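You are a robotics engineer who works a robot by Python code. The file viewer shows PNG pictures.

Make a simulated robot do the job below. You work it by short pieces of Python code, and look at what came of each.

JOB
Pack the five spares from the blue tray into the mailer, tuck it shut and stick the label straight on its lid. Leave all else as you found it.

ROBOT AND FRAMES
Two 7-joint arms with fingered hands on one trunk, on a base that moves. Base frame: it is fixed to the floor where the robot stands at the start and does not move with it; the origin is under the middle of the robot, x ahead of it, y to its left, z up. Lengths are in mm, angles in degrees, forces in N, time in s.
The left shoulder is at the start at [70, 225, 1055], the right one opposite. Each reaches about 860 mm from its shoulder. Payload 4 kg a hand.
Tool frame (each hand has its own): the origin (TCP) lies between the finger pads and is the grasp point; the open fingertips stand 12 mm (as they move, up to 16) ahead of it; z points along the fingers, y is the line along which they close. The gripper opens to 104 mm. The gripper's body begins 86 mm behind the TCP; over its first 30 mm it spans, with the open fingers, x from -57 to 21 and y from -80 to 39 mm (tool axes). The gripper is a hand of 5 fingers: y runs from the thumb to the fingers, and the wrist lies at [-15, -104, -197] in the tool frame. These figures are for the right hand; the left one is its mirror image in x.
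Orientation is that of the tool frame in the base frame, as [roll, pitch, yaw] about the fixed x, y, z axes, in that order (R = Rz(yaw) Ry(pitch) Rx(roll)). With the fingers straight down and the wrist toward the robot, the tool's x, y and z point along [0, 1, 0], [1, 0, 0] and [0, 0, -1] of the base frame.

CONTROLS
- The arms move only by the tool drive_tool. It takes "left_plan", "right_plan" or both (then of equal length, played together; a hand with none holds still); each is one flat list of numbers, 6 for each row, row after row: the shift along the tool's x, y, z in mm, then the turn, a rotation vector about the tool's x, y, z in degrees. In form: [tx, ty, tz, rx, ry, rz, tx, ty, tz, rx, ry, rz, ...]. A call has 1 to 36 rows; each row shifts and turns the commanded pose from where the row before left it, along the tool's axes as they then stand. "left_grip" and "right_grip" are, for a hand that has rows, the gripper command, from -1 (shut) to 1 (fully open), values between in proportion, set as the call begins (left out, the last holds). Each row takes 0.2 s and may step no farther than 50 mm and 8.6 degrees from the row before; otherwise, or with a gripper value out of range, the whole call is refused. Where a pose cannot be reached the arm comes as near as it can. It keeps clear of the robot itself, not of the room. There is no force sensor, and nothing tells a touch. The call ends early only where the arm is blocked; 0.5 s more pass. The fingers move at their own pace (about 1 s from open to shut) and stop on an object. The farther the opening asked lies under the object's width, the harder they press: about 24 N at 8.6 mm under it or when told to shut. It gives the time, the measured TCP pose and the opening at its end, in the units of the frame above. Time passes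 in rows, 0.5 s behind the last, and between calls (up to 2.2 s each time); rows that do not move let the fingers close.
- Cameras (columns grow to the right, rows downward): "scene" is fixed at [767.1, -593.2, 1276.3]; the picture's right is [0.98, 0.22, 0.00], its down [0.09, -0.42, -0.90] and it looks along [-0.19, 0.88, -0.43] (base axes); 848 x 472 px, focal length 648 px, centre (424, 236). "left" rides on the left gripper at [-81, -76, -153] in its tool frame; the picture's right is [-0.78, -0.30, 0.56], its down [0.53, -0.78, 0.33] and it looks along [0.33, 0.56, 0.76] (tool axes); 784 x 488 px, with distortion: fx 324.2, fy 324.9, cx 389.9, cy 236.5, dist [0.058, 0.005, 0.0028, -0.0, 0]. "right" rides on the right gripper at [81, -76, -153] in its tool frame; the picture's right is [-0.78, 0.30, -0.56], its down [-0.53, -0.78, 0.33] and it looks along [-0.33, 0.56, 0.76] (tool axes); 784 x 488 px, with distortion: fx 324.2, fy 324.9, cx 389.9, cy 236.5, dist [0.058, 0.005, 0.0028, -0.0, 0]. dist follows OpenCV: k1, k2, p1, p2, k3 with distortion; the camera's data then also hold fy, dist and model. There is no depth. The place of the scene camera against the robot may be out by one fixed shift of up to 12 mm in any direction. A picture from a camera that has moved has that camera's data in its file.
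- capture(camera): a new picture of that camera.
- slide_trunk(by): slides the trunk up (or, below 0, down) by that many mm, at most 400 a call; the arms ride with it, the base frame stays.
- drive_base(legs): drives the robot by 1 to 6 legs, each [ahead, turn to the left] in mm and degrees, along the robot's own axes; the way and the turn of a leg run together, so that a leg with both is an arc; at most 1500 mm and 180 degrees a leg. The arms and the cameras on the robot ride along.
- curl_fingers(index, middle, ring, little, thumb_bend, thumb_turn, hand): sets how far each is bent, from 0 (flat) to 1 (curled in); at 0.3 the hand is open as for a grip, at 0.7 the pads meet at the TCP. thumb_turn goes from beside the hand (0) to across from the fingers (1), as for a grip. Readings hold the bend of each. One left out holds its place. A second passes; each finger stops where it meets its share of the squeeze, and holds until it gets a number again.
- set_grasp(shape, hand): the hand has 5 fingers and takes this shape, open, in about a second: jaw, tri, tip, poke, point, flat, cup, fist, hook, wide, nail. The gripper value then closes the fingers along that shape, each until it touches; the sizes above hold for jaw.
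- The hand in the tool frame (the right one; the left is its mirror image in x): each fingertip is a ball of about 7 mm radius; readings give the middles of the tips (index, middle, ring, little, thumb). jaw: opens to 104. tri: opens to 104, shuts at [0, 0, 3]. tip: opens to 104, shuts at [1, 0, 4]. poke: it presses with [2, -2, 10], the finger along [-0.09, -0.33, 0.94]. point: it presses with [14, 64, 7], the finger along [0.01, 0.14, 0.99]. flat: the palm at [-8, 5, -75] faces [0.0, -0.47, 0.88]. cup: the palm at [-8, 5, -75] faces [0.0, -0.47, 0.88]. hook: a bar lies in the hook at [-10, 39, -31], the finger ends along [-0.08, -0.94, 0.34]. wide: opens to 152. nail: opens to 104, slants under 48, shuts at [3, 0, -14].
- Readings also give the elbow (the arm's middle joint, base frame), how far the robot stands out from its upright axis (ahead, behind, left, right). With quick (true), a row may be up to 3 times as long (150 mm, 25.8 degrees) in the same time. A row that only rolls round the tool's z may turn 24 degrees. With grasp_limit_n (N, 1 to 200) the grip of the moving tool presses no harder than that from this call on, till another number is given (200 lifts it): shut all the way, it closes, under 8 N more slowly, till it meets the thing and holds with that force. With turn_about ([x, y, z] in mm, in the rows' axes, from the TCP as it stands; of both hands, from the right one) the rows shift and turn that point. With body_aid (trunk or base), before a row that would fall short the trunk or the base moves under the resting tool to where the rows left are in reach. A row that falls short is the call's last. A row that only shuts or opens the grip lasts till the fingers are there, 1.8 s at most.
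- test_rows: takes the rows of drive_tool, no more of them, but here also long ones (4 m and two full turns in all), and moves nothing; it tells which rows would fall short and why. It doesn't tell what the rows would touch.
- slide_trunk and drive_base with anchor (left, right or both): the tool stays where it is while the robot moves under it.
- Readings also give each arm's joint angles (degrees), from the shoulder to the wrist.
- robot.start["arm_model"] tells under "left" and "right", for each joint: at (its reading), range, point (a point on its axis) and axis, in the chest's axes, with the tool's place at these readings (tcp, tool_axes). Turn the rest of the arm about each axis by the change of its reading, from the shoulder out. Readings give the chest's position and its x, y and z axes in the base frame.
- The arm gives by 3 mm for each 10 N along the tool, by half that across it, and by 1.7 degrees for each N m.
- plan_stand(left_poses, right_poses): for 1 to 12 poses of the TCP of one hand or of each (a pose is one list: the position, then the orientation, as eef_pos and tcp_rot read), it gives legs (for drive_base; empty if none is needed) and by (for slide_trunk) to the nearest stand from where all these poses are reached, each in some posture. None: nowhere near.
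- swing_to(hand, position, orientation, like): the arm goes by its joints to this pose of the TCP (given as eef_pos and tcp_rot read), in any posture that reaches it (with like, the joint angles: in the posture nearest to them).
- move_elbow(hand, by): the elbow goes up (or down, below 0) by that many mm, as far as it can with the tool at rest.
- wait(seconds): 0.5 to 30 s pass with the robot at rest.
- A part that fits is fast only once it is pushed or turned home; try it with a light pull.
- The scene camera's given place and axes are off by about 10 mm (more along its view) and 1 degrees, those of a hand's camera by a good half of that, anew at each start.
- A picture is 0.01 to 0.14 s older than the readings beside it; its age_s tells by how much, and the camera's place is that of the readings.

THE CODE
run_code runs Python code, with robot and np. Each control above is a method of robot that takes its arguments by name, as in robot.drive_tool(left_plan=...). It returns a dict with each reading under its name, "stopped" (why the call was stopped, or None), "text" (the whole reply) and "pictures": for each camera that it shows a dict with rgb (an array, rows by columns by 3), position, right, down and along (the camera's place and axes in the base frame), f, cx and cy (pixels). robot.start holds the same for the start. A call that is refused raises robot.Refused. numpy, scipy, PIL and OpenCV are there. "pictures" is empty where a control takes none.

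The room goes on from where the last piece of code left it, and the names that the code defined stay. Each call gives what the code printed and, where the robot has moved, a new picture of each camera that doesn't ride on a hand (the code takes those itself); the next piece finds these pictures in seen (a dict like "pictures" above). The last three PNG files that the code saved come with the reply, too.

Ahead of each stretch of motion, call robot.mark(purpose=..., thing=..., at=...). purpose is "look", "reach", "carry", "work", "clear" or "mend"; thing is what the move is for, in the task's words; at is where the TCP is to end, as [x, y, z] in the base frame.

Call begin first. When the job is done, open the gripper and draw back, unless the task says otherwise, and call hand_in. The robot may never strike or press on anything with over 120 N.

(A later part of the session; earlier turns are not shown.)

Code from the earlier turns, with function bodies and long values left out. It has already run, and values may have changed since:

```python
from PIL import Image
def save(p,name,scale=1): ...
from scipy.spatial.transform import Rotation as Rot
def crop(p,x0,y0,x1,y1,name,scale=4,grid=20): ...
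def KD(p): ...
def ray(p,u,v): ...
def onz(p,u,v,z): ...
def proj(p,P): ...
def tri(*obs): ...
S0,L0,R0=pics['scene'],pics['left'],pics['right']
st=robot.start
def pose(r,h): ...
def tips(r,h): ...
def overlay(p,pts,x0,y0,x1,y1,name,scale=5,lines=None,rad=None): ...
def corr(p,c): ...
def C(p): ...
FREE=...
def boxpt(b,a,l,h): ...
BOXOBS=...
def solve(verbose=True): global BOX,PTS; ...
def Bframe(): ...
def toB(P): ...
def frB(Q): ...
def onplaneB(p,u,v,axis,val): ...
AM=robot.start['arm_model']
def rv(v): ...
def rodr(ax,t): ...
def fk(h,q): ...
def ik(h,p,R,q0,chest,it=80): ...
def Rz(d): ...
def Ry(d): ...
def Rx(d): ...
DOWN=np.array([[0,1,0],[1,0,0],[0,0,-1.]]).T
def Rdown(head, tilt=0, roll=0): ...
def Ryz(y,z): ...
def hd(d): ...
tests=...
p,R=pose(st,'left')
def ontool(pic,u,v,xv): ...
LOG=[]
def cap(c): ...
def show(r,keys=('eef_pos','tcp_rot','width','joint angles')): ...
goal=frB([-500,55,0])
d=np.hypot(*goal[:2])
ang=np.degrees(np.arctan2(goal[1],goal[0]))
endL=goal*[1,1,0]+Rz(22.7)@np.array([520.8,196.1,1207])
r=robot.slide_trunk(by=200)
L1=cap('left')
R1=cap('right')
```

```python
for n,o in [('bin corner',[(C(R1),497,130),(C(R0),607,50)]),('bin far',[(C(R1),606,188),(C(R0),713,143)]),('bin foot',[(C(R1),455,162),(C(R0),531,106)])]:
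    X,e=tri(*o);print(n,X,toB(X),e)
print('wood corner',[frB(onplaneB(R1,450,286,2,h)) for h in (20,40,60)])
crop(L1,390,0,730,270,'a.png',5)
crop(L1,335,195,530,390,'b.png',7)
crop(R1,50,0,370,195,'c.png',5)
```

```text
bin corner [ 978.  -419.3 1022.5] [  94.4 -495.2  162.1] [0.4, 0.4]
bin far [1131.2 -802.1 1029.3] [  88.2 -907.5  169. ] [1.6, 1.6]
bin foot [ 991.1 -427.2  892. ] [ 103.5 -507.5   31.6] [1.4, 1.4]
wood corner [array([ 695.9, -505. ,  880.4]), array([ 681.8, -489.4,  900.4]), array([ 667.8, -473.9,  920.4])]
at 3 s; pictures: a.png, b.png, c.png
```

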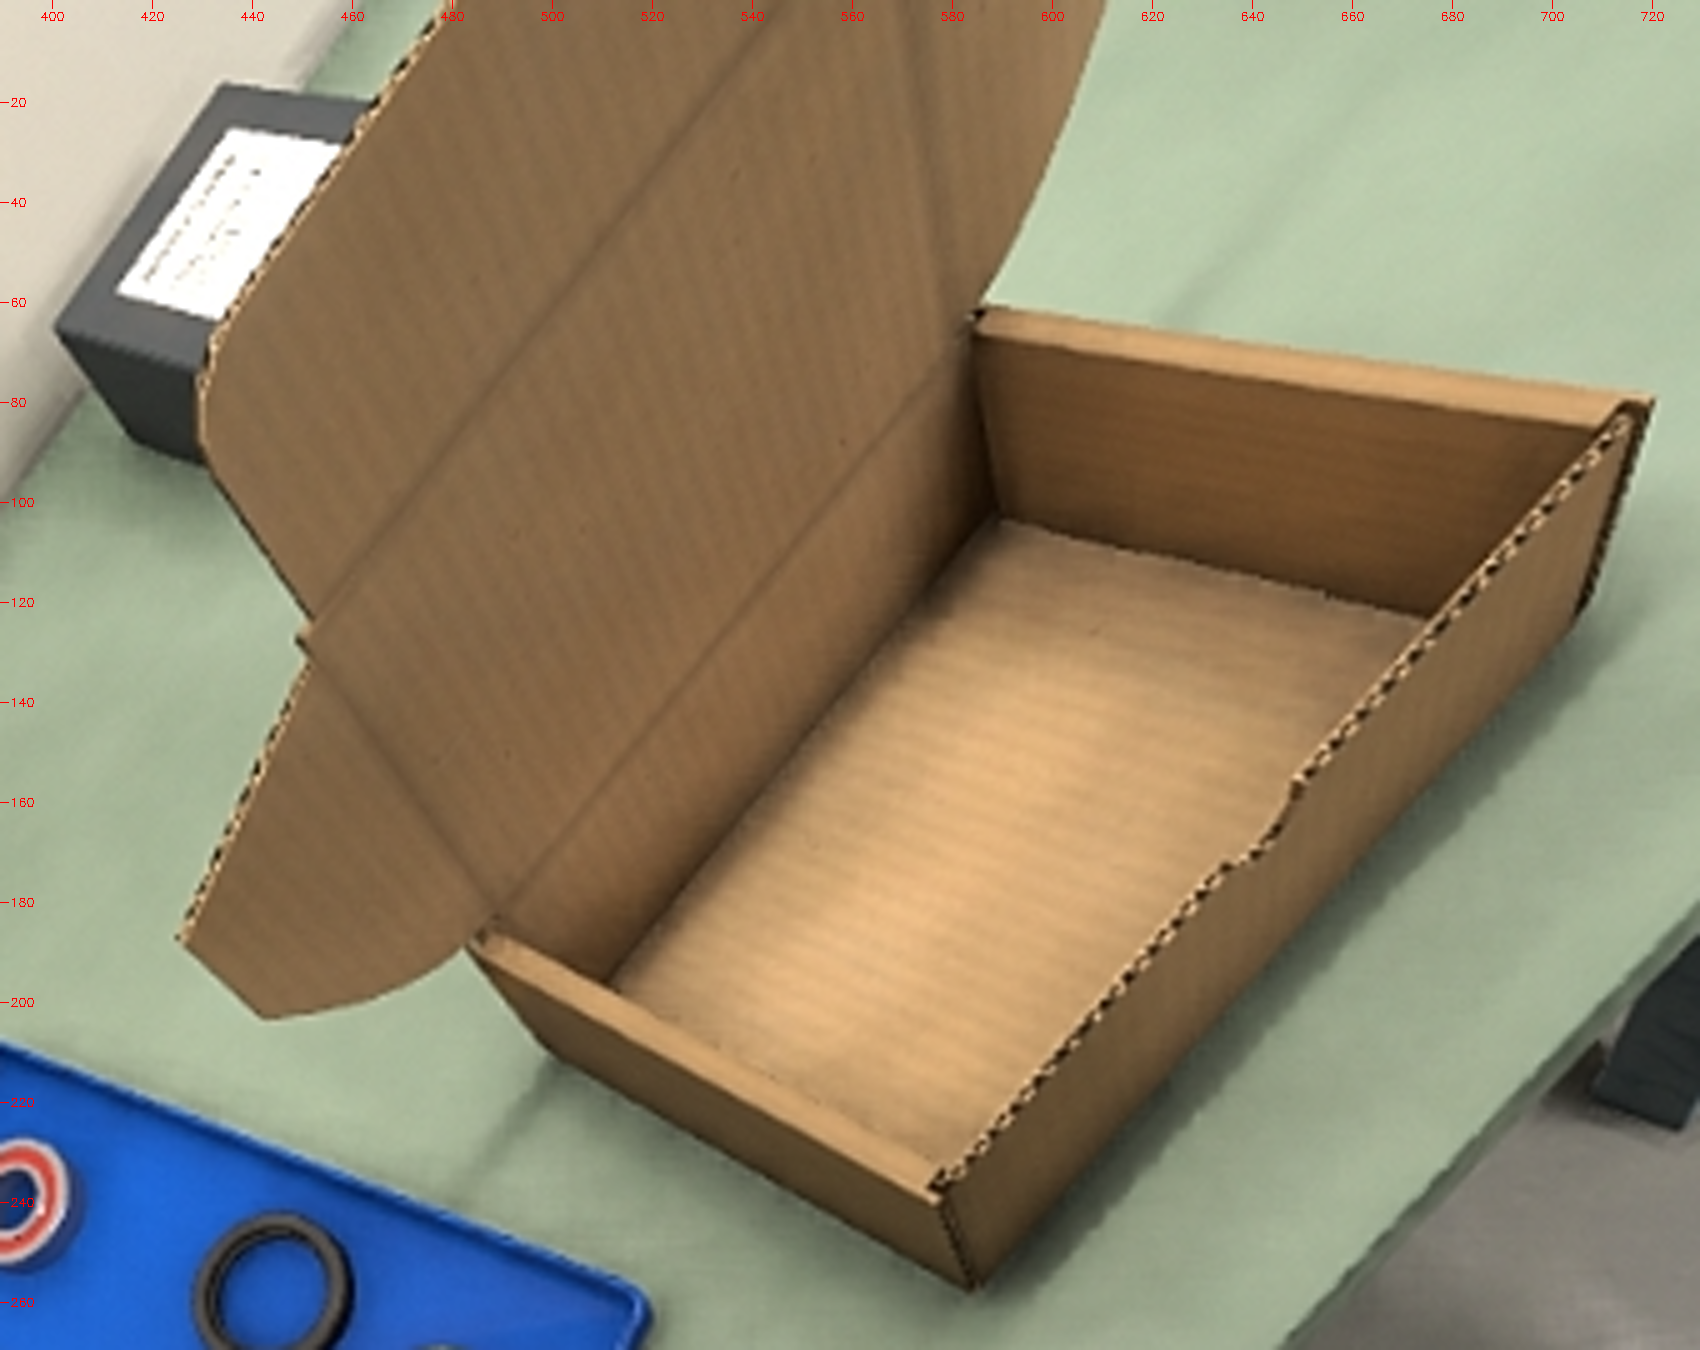

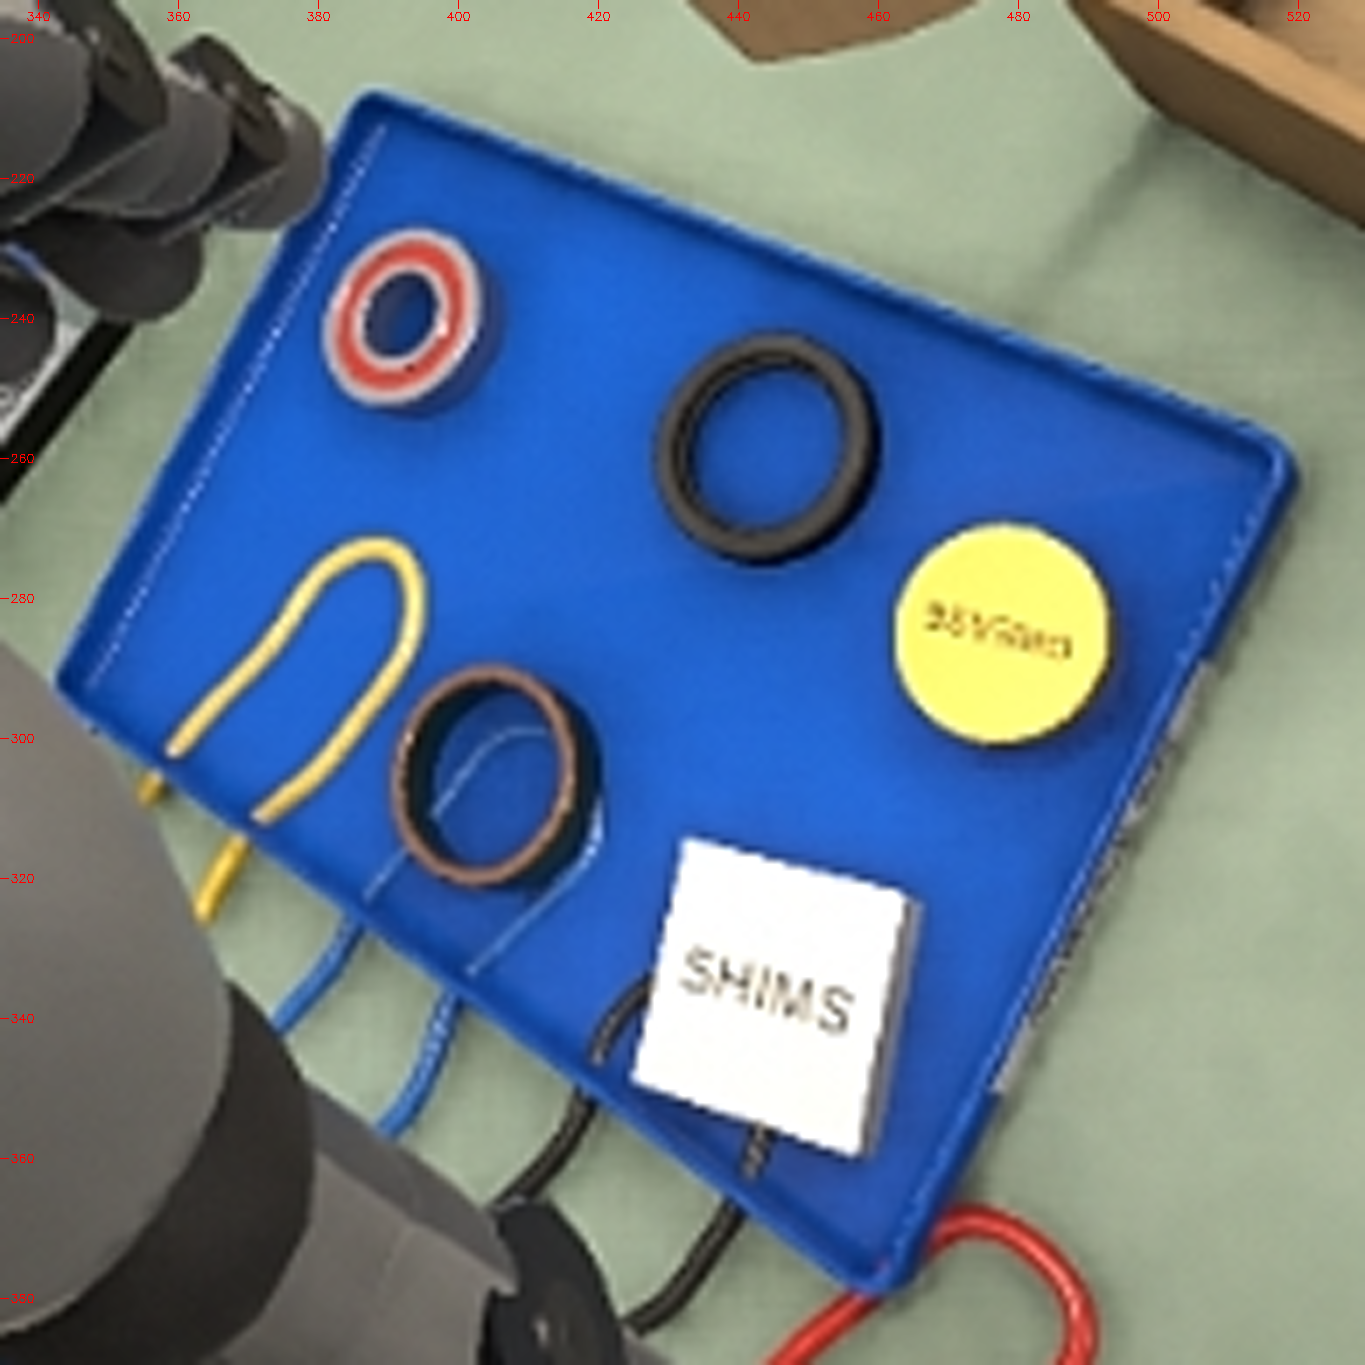

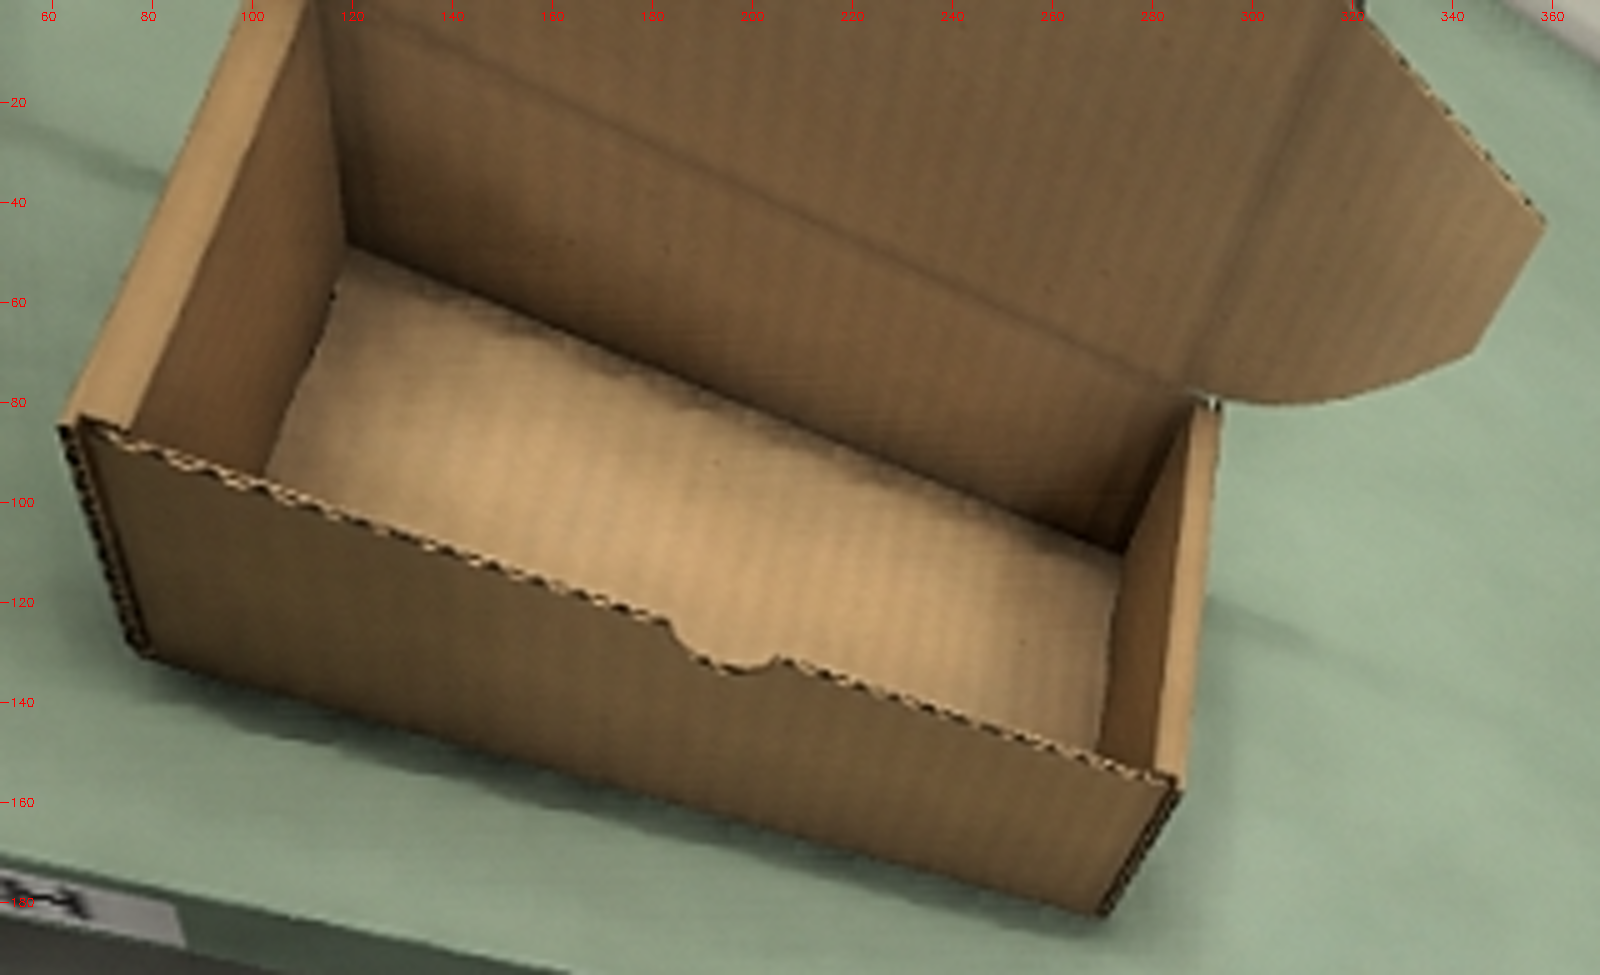

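```python
BOXOBS+=[(L1,(-1,1,1),577,239.5),(L1,(-1,1,0),584,258),(L1,(1,1,1),483,188),(L1,(1,1,0),499.5,209.8),(L1,(-1,-1,1),720.6,79),(L1,(1,-1,1),585,60.3),
 (R1,(-1,1,1),61,84.5),(R1,(-1,1,0),77,130.7),(R1,(-1,-1,1),286.3,158),(R1,(-1,-1,0),271,183),(R1,(1,-1,1),293.7,80.7)]
FREE['wingLtip'].append((L1,425,187));FREE['shimA'].append((L1,432,314));FREE['shimB'].append((L1,463.7,321.7));FREE['hingeL'].append((L1,488,182))
FREE['wingRtip']=[(S0,656,243),(R1,358.7,44)];FREE['wingR2']=[(S0,647,297),(R1,344.3,70)];FREE['wingL2']=[(L0,344,110.5),(L1,442.5,203.5)]
FREE['shimC']=[(S0,414,203.7),(L1,457,359.5)];FREE['shimD']=[(S0,441.5,194.7),(L1,425,349)]
FREE['creaseL']=[(S0,540.8,109),(L1,449,127)]
FREE['floorBR']=[(L1,589.5,103),(R1,274.3,110.3)];FREE['floorBL']=[(S0,524.5,280.5),(R1,119,48.5)]
FREE['notchL']=[(L0,639.5,31),(L1,635,172.5),(R1,183,123.7)]
FREE['grease']=[(L0,412.8,244.3),(L1,477.8,285.1)]
solve()
for n in PTS: print(n,toB(PTS[n]))
robot.mark(purpose='reach',thing='spares in the blue tray',at=[float(x) for x in endL])
r=robot.drive_base(legs=[[0,-32.7],[259,0],[0,55.6]]);show(r);print(r['chest position'],r['robot x, y, heading'],r['stands out'])
L2=cap('left');R2=cap('right');S2=cap('scene')
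save(L2,'a.png',2);save(R2,'b.png',2)
```

```text
scene [-0.55, -0.71, -0.1] [-2.4  5.1 15.2]
left [0.02, -0.18, -0.22] [ 1.8  1.  -3.8]
right [0.4, -0.54, 0.1] [-4.8 -3.2 -1.6]
box [700.1   1.2 860.6   0.4 145.  218.5  78.9] 22.741631573228823 sd [1.  0.7 1.  0.  0.7 0.6 0.7]
{'wingLtip': array([ 701.4,  181.5, 1047.5]), 'shimA': array([617.8, 304.2, 875.6]), 'shimB': array([584.1, 261.7, 875.3]), 'hingeL': array([726.3, 119.4, 942.5]), 'wingRtip': array([ 831.9, -123.3, 1046.9]), 'wingR2': array([ 831.9, -124.1, 1000.1]), 'wingL2': array([ 696.6,  180.7, 1005. ]), 'shimC': array([540.7, 294.6, 875.9]), 'shimD': array([574.5, 337.7, 876.3]), 'creaseL': array([ 728. ,  118.6, 1078.9]), 'floorBR': array([798.9, -64. , 866.2]), 'floorBL': array([724.1, 121.3, 862.9]), 'notchL': array([630.1, -16. , 937.8]), 'grease': array([621.7, 215. , 880.7])}
rms 0.5501016093163248
[-0.7 -0.9 -0.1 -0.2  0.5  1.5  0.  -0.4 -0.4  0.5  0.2 -1.   0.8 -1.1  0.2 -1.2 -0.8 -0.4 -1.1  0.2  0.5 -0.1 -0.3 -0.2  0.8 -0.3 -0.1 -0.1  0.3
  0.6  0.5 -0.1 -0.5  0.2  0.5  0.1 -1.2 -0.5  0.2  0.1 -0.5 -0.1  0.8  0.6 -0.1 -0.3  0.  -0.2 -0.1  0.9 -0.3 -0.3  0.1 -1.   0.7  1.   1.1  0.4
  0.2 -1.4  0.1  0.1 -1.1 -0.4 -0.3  0.9  1.   0.7 -0.4 -0.9  0.9 -0.5 -0.8  0.3  0.3  0.9 -0.3  0.9 -0.5  0.  -0.4 -0.8  0.6 -0.4  1.2 -0.3 -0.2
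 -0.3 -0.9 -0.3 -0.8  0.8  0.6 -0.2  0.6 -0.7  0.2  0.   0.4  0.5  0.4 -0.2 -0.1  0.   0.5  0.2 -0.2  0.1  0.  -0.4 -0.2  0.4 -0.5  1.  -0.8 -1.1
 -0.1  1.1 -0.   0.1  0.  -0.1 -0.3  0.4  0.3 -1.1  0.2 -0.2 -0.3  0.4 -0.1  0.  -0.1 -0.1 -0.   0.  -0.  -0.  -0.   0.  -0.  -0.  -0.3 -0.7 -0.6
  0.6 -0.   0.   0.  -0.1  0.2 -0.  -0.5 -0.6 -0.5  0.5 -0.   0.   0.  -0. ]
wingLtip [ 70.9 165.8 187. ]
shimA [ 41.2 311.2  15. ]
shimB [ -6.3 285.   14.7]
hingeL [69.9 98.9 81.9]
wingRtip [  73.4 -165.8  186.4]
wingR2 [  73.1 -166.5  139.6]
wingL2 [ 66.1 166.9 144.4]
shimC [-33.6 332.2  15.3]
shimD [ 14.2 358.9  15.8]
creaseL [ 71.1  97.4 218.3]
floorBR [ 65.9 -98.4   5.6]
floorBL [ 68.5 101.5   2.3]
notchL [-71.2  11.2  77.3]
grease [ 10.3 227.5  20.1]
t 13.4 stopped None
  left B [ 22.  251.4 346.5] [623.2, 241.6, 1207.1] [180.0, 0.0, 112.7] 103.7 [72.7, 37.6, -37.0, 114.9, 55.5, -115.1, 49.5]
  right B [ -45.6 -183.5  320.5] [729.0, -185.6, 1181.1] [179.9, 0.0, 112.6] 103.3 [62.8, 49.7, -27.8, 130.2, 63.6, -115.2, 53.0]
[219.6, -139.8, 1253.8] [219.6, -142.5, 22.7] [597.0, 270.0, 495.0, 551.0]
at 13 s; pictures: scene, a.png, b.png
```

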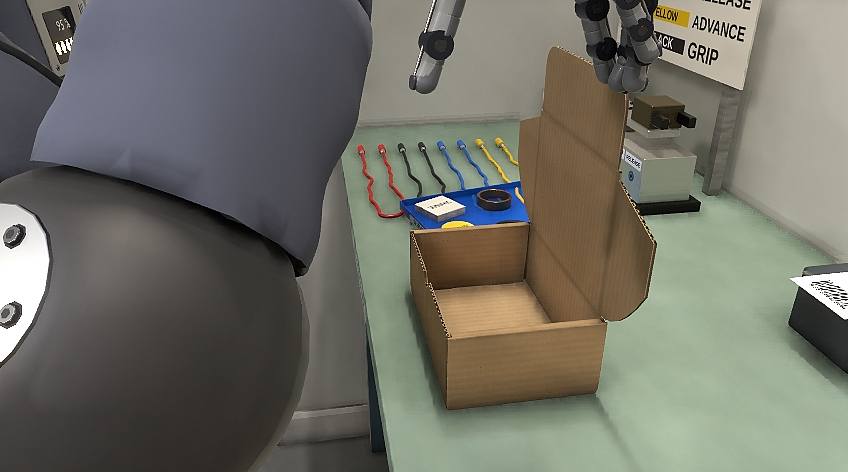

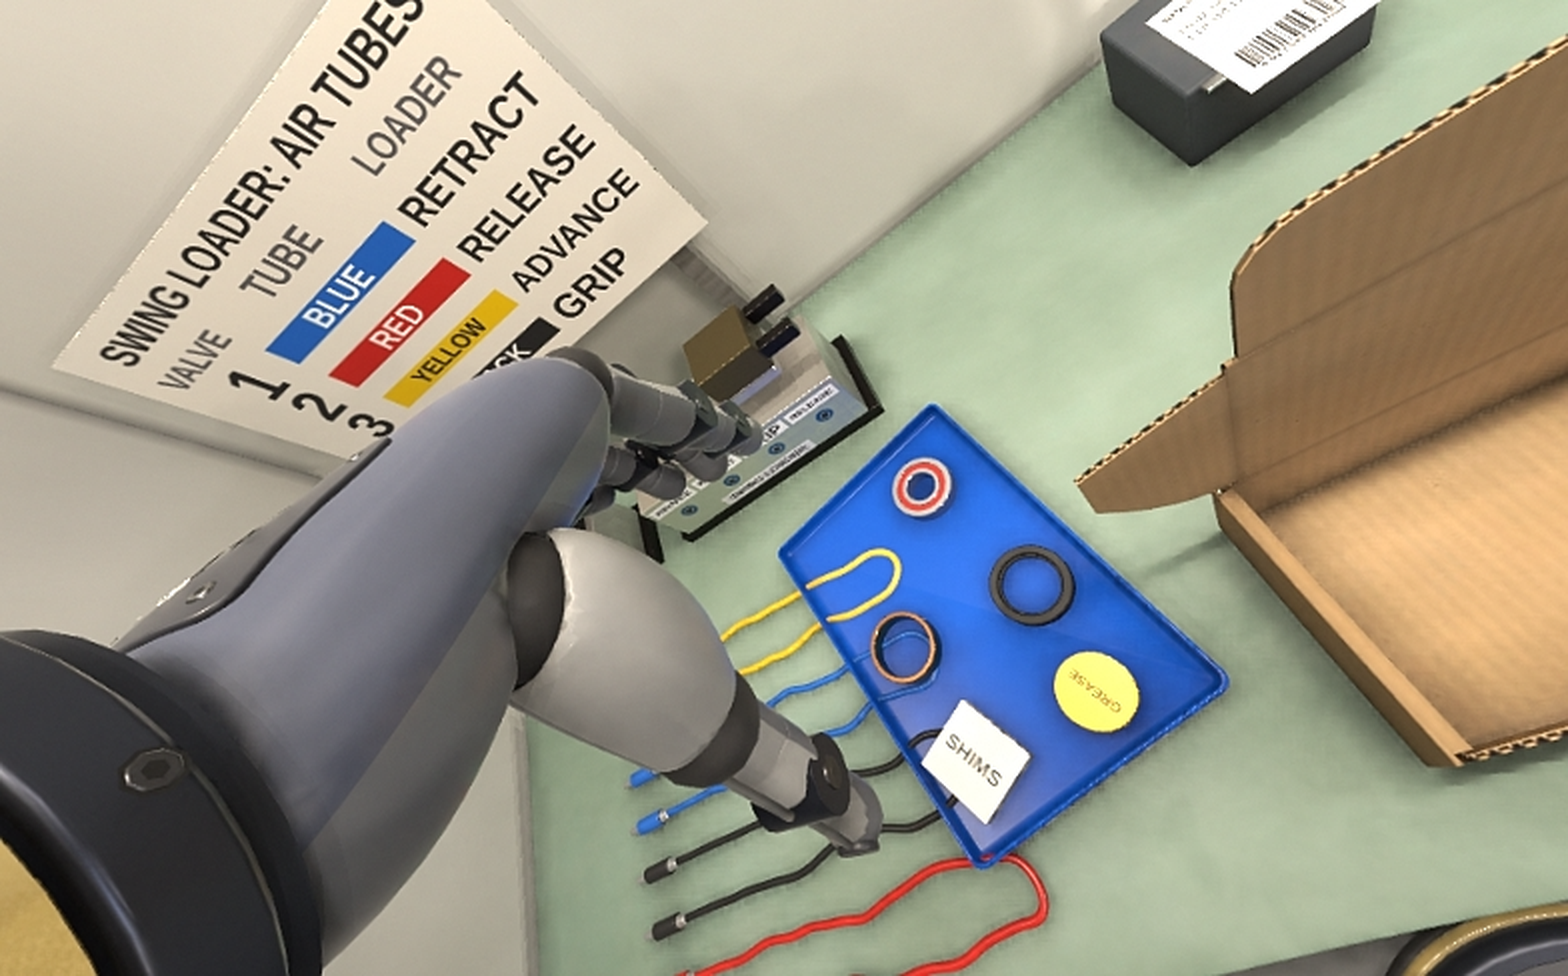

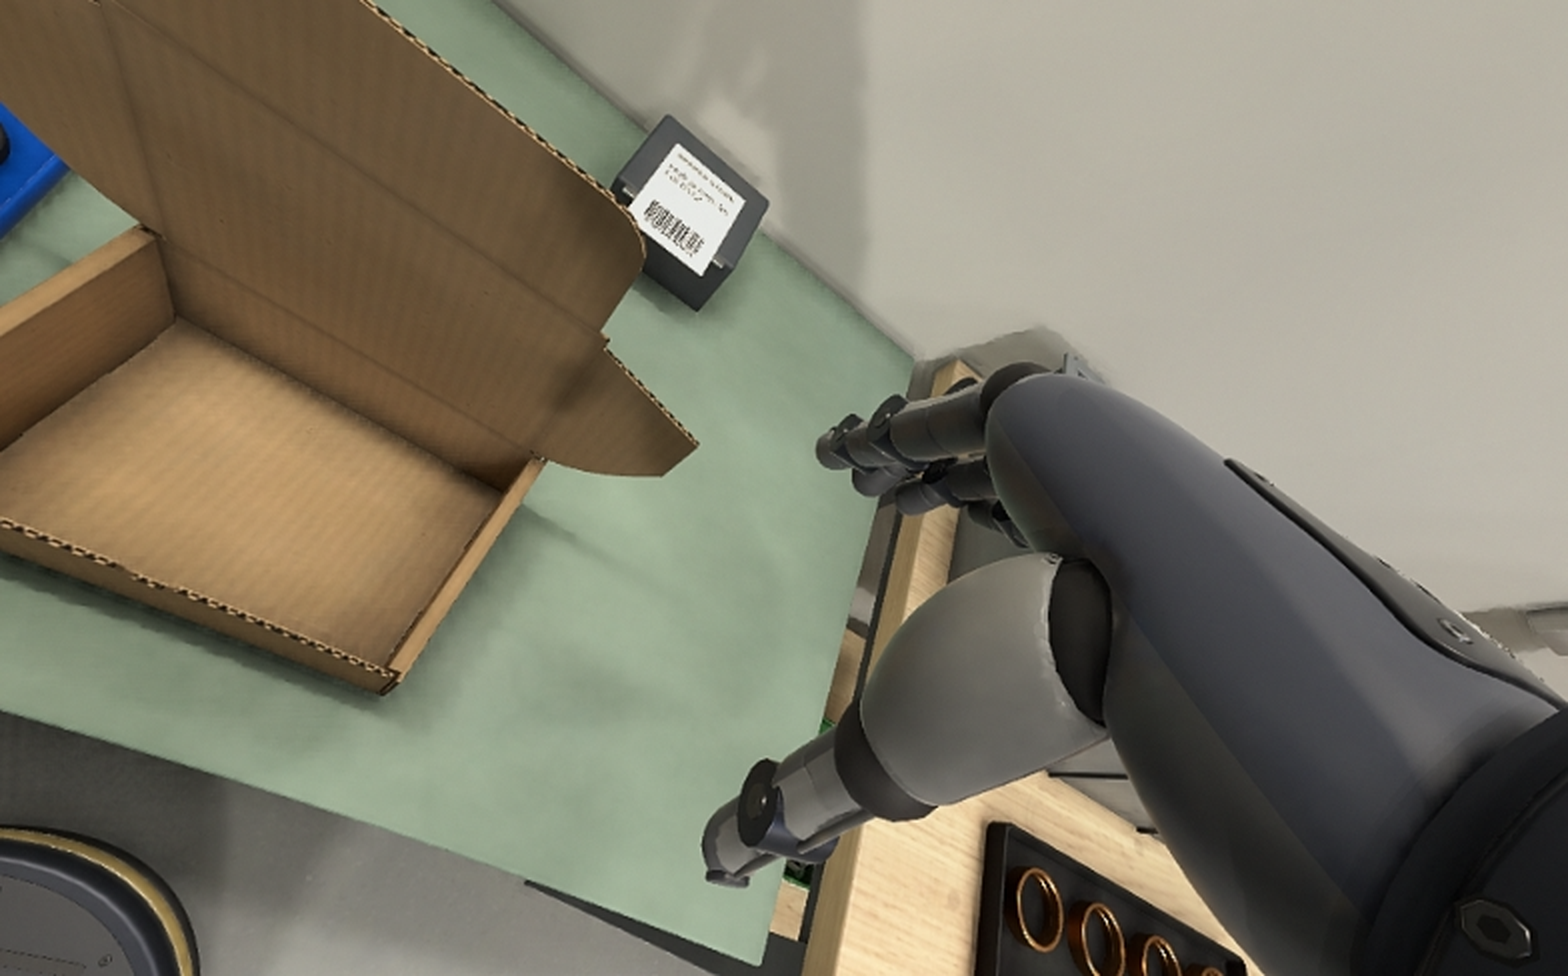

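```python
crop(L2,380,190,630,445,'a.png',6)
a=overlay(R2,None,295,45,395,165,'b.png',9);b=overlay(L2,None,540,0,700,90,'b.png',9)
H=np.zeros((1080,900+1440,3),np.uint8);H[:,:900]=a;H[:810,900:]=b;Image.fromarray(H).save('b.png')
a=overlay(R2,None,0,100,360,360,'c.png',4);b=overlay(L2,None,530,140,784,400,'c.png',4)
Image.fromarray(np.concatenate([a,b],1)).save('c.png')
```

```text
at 13 s; pictures: a.png
```

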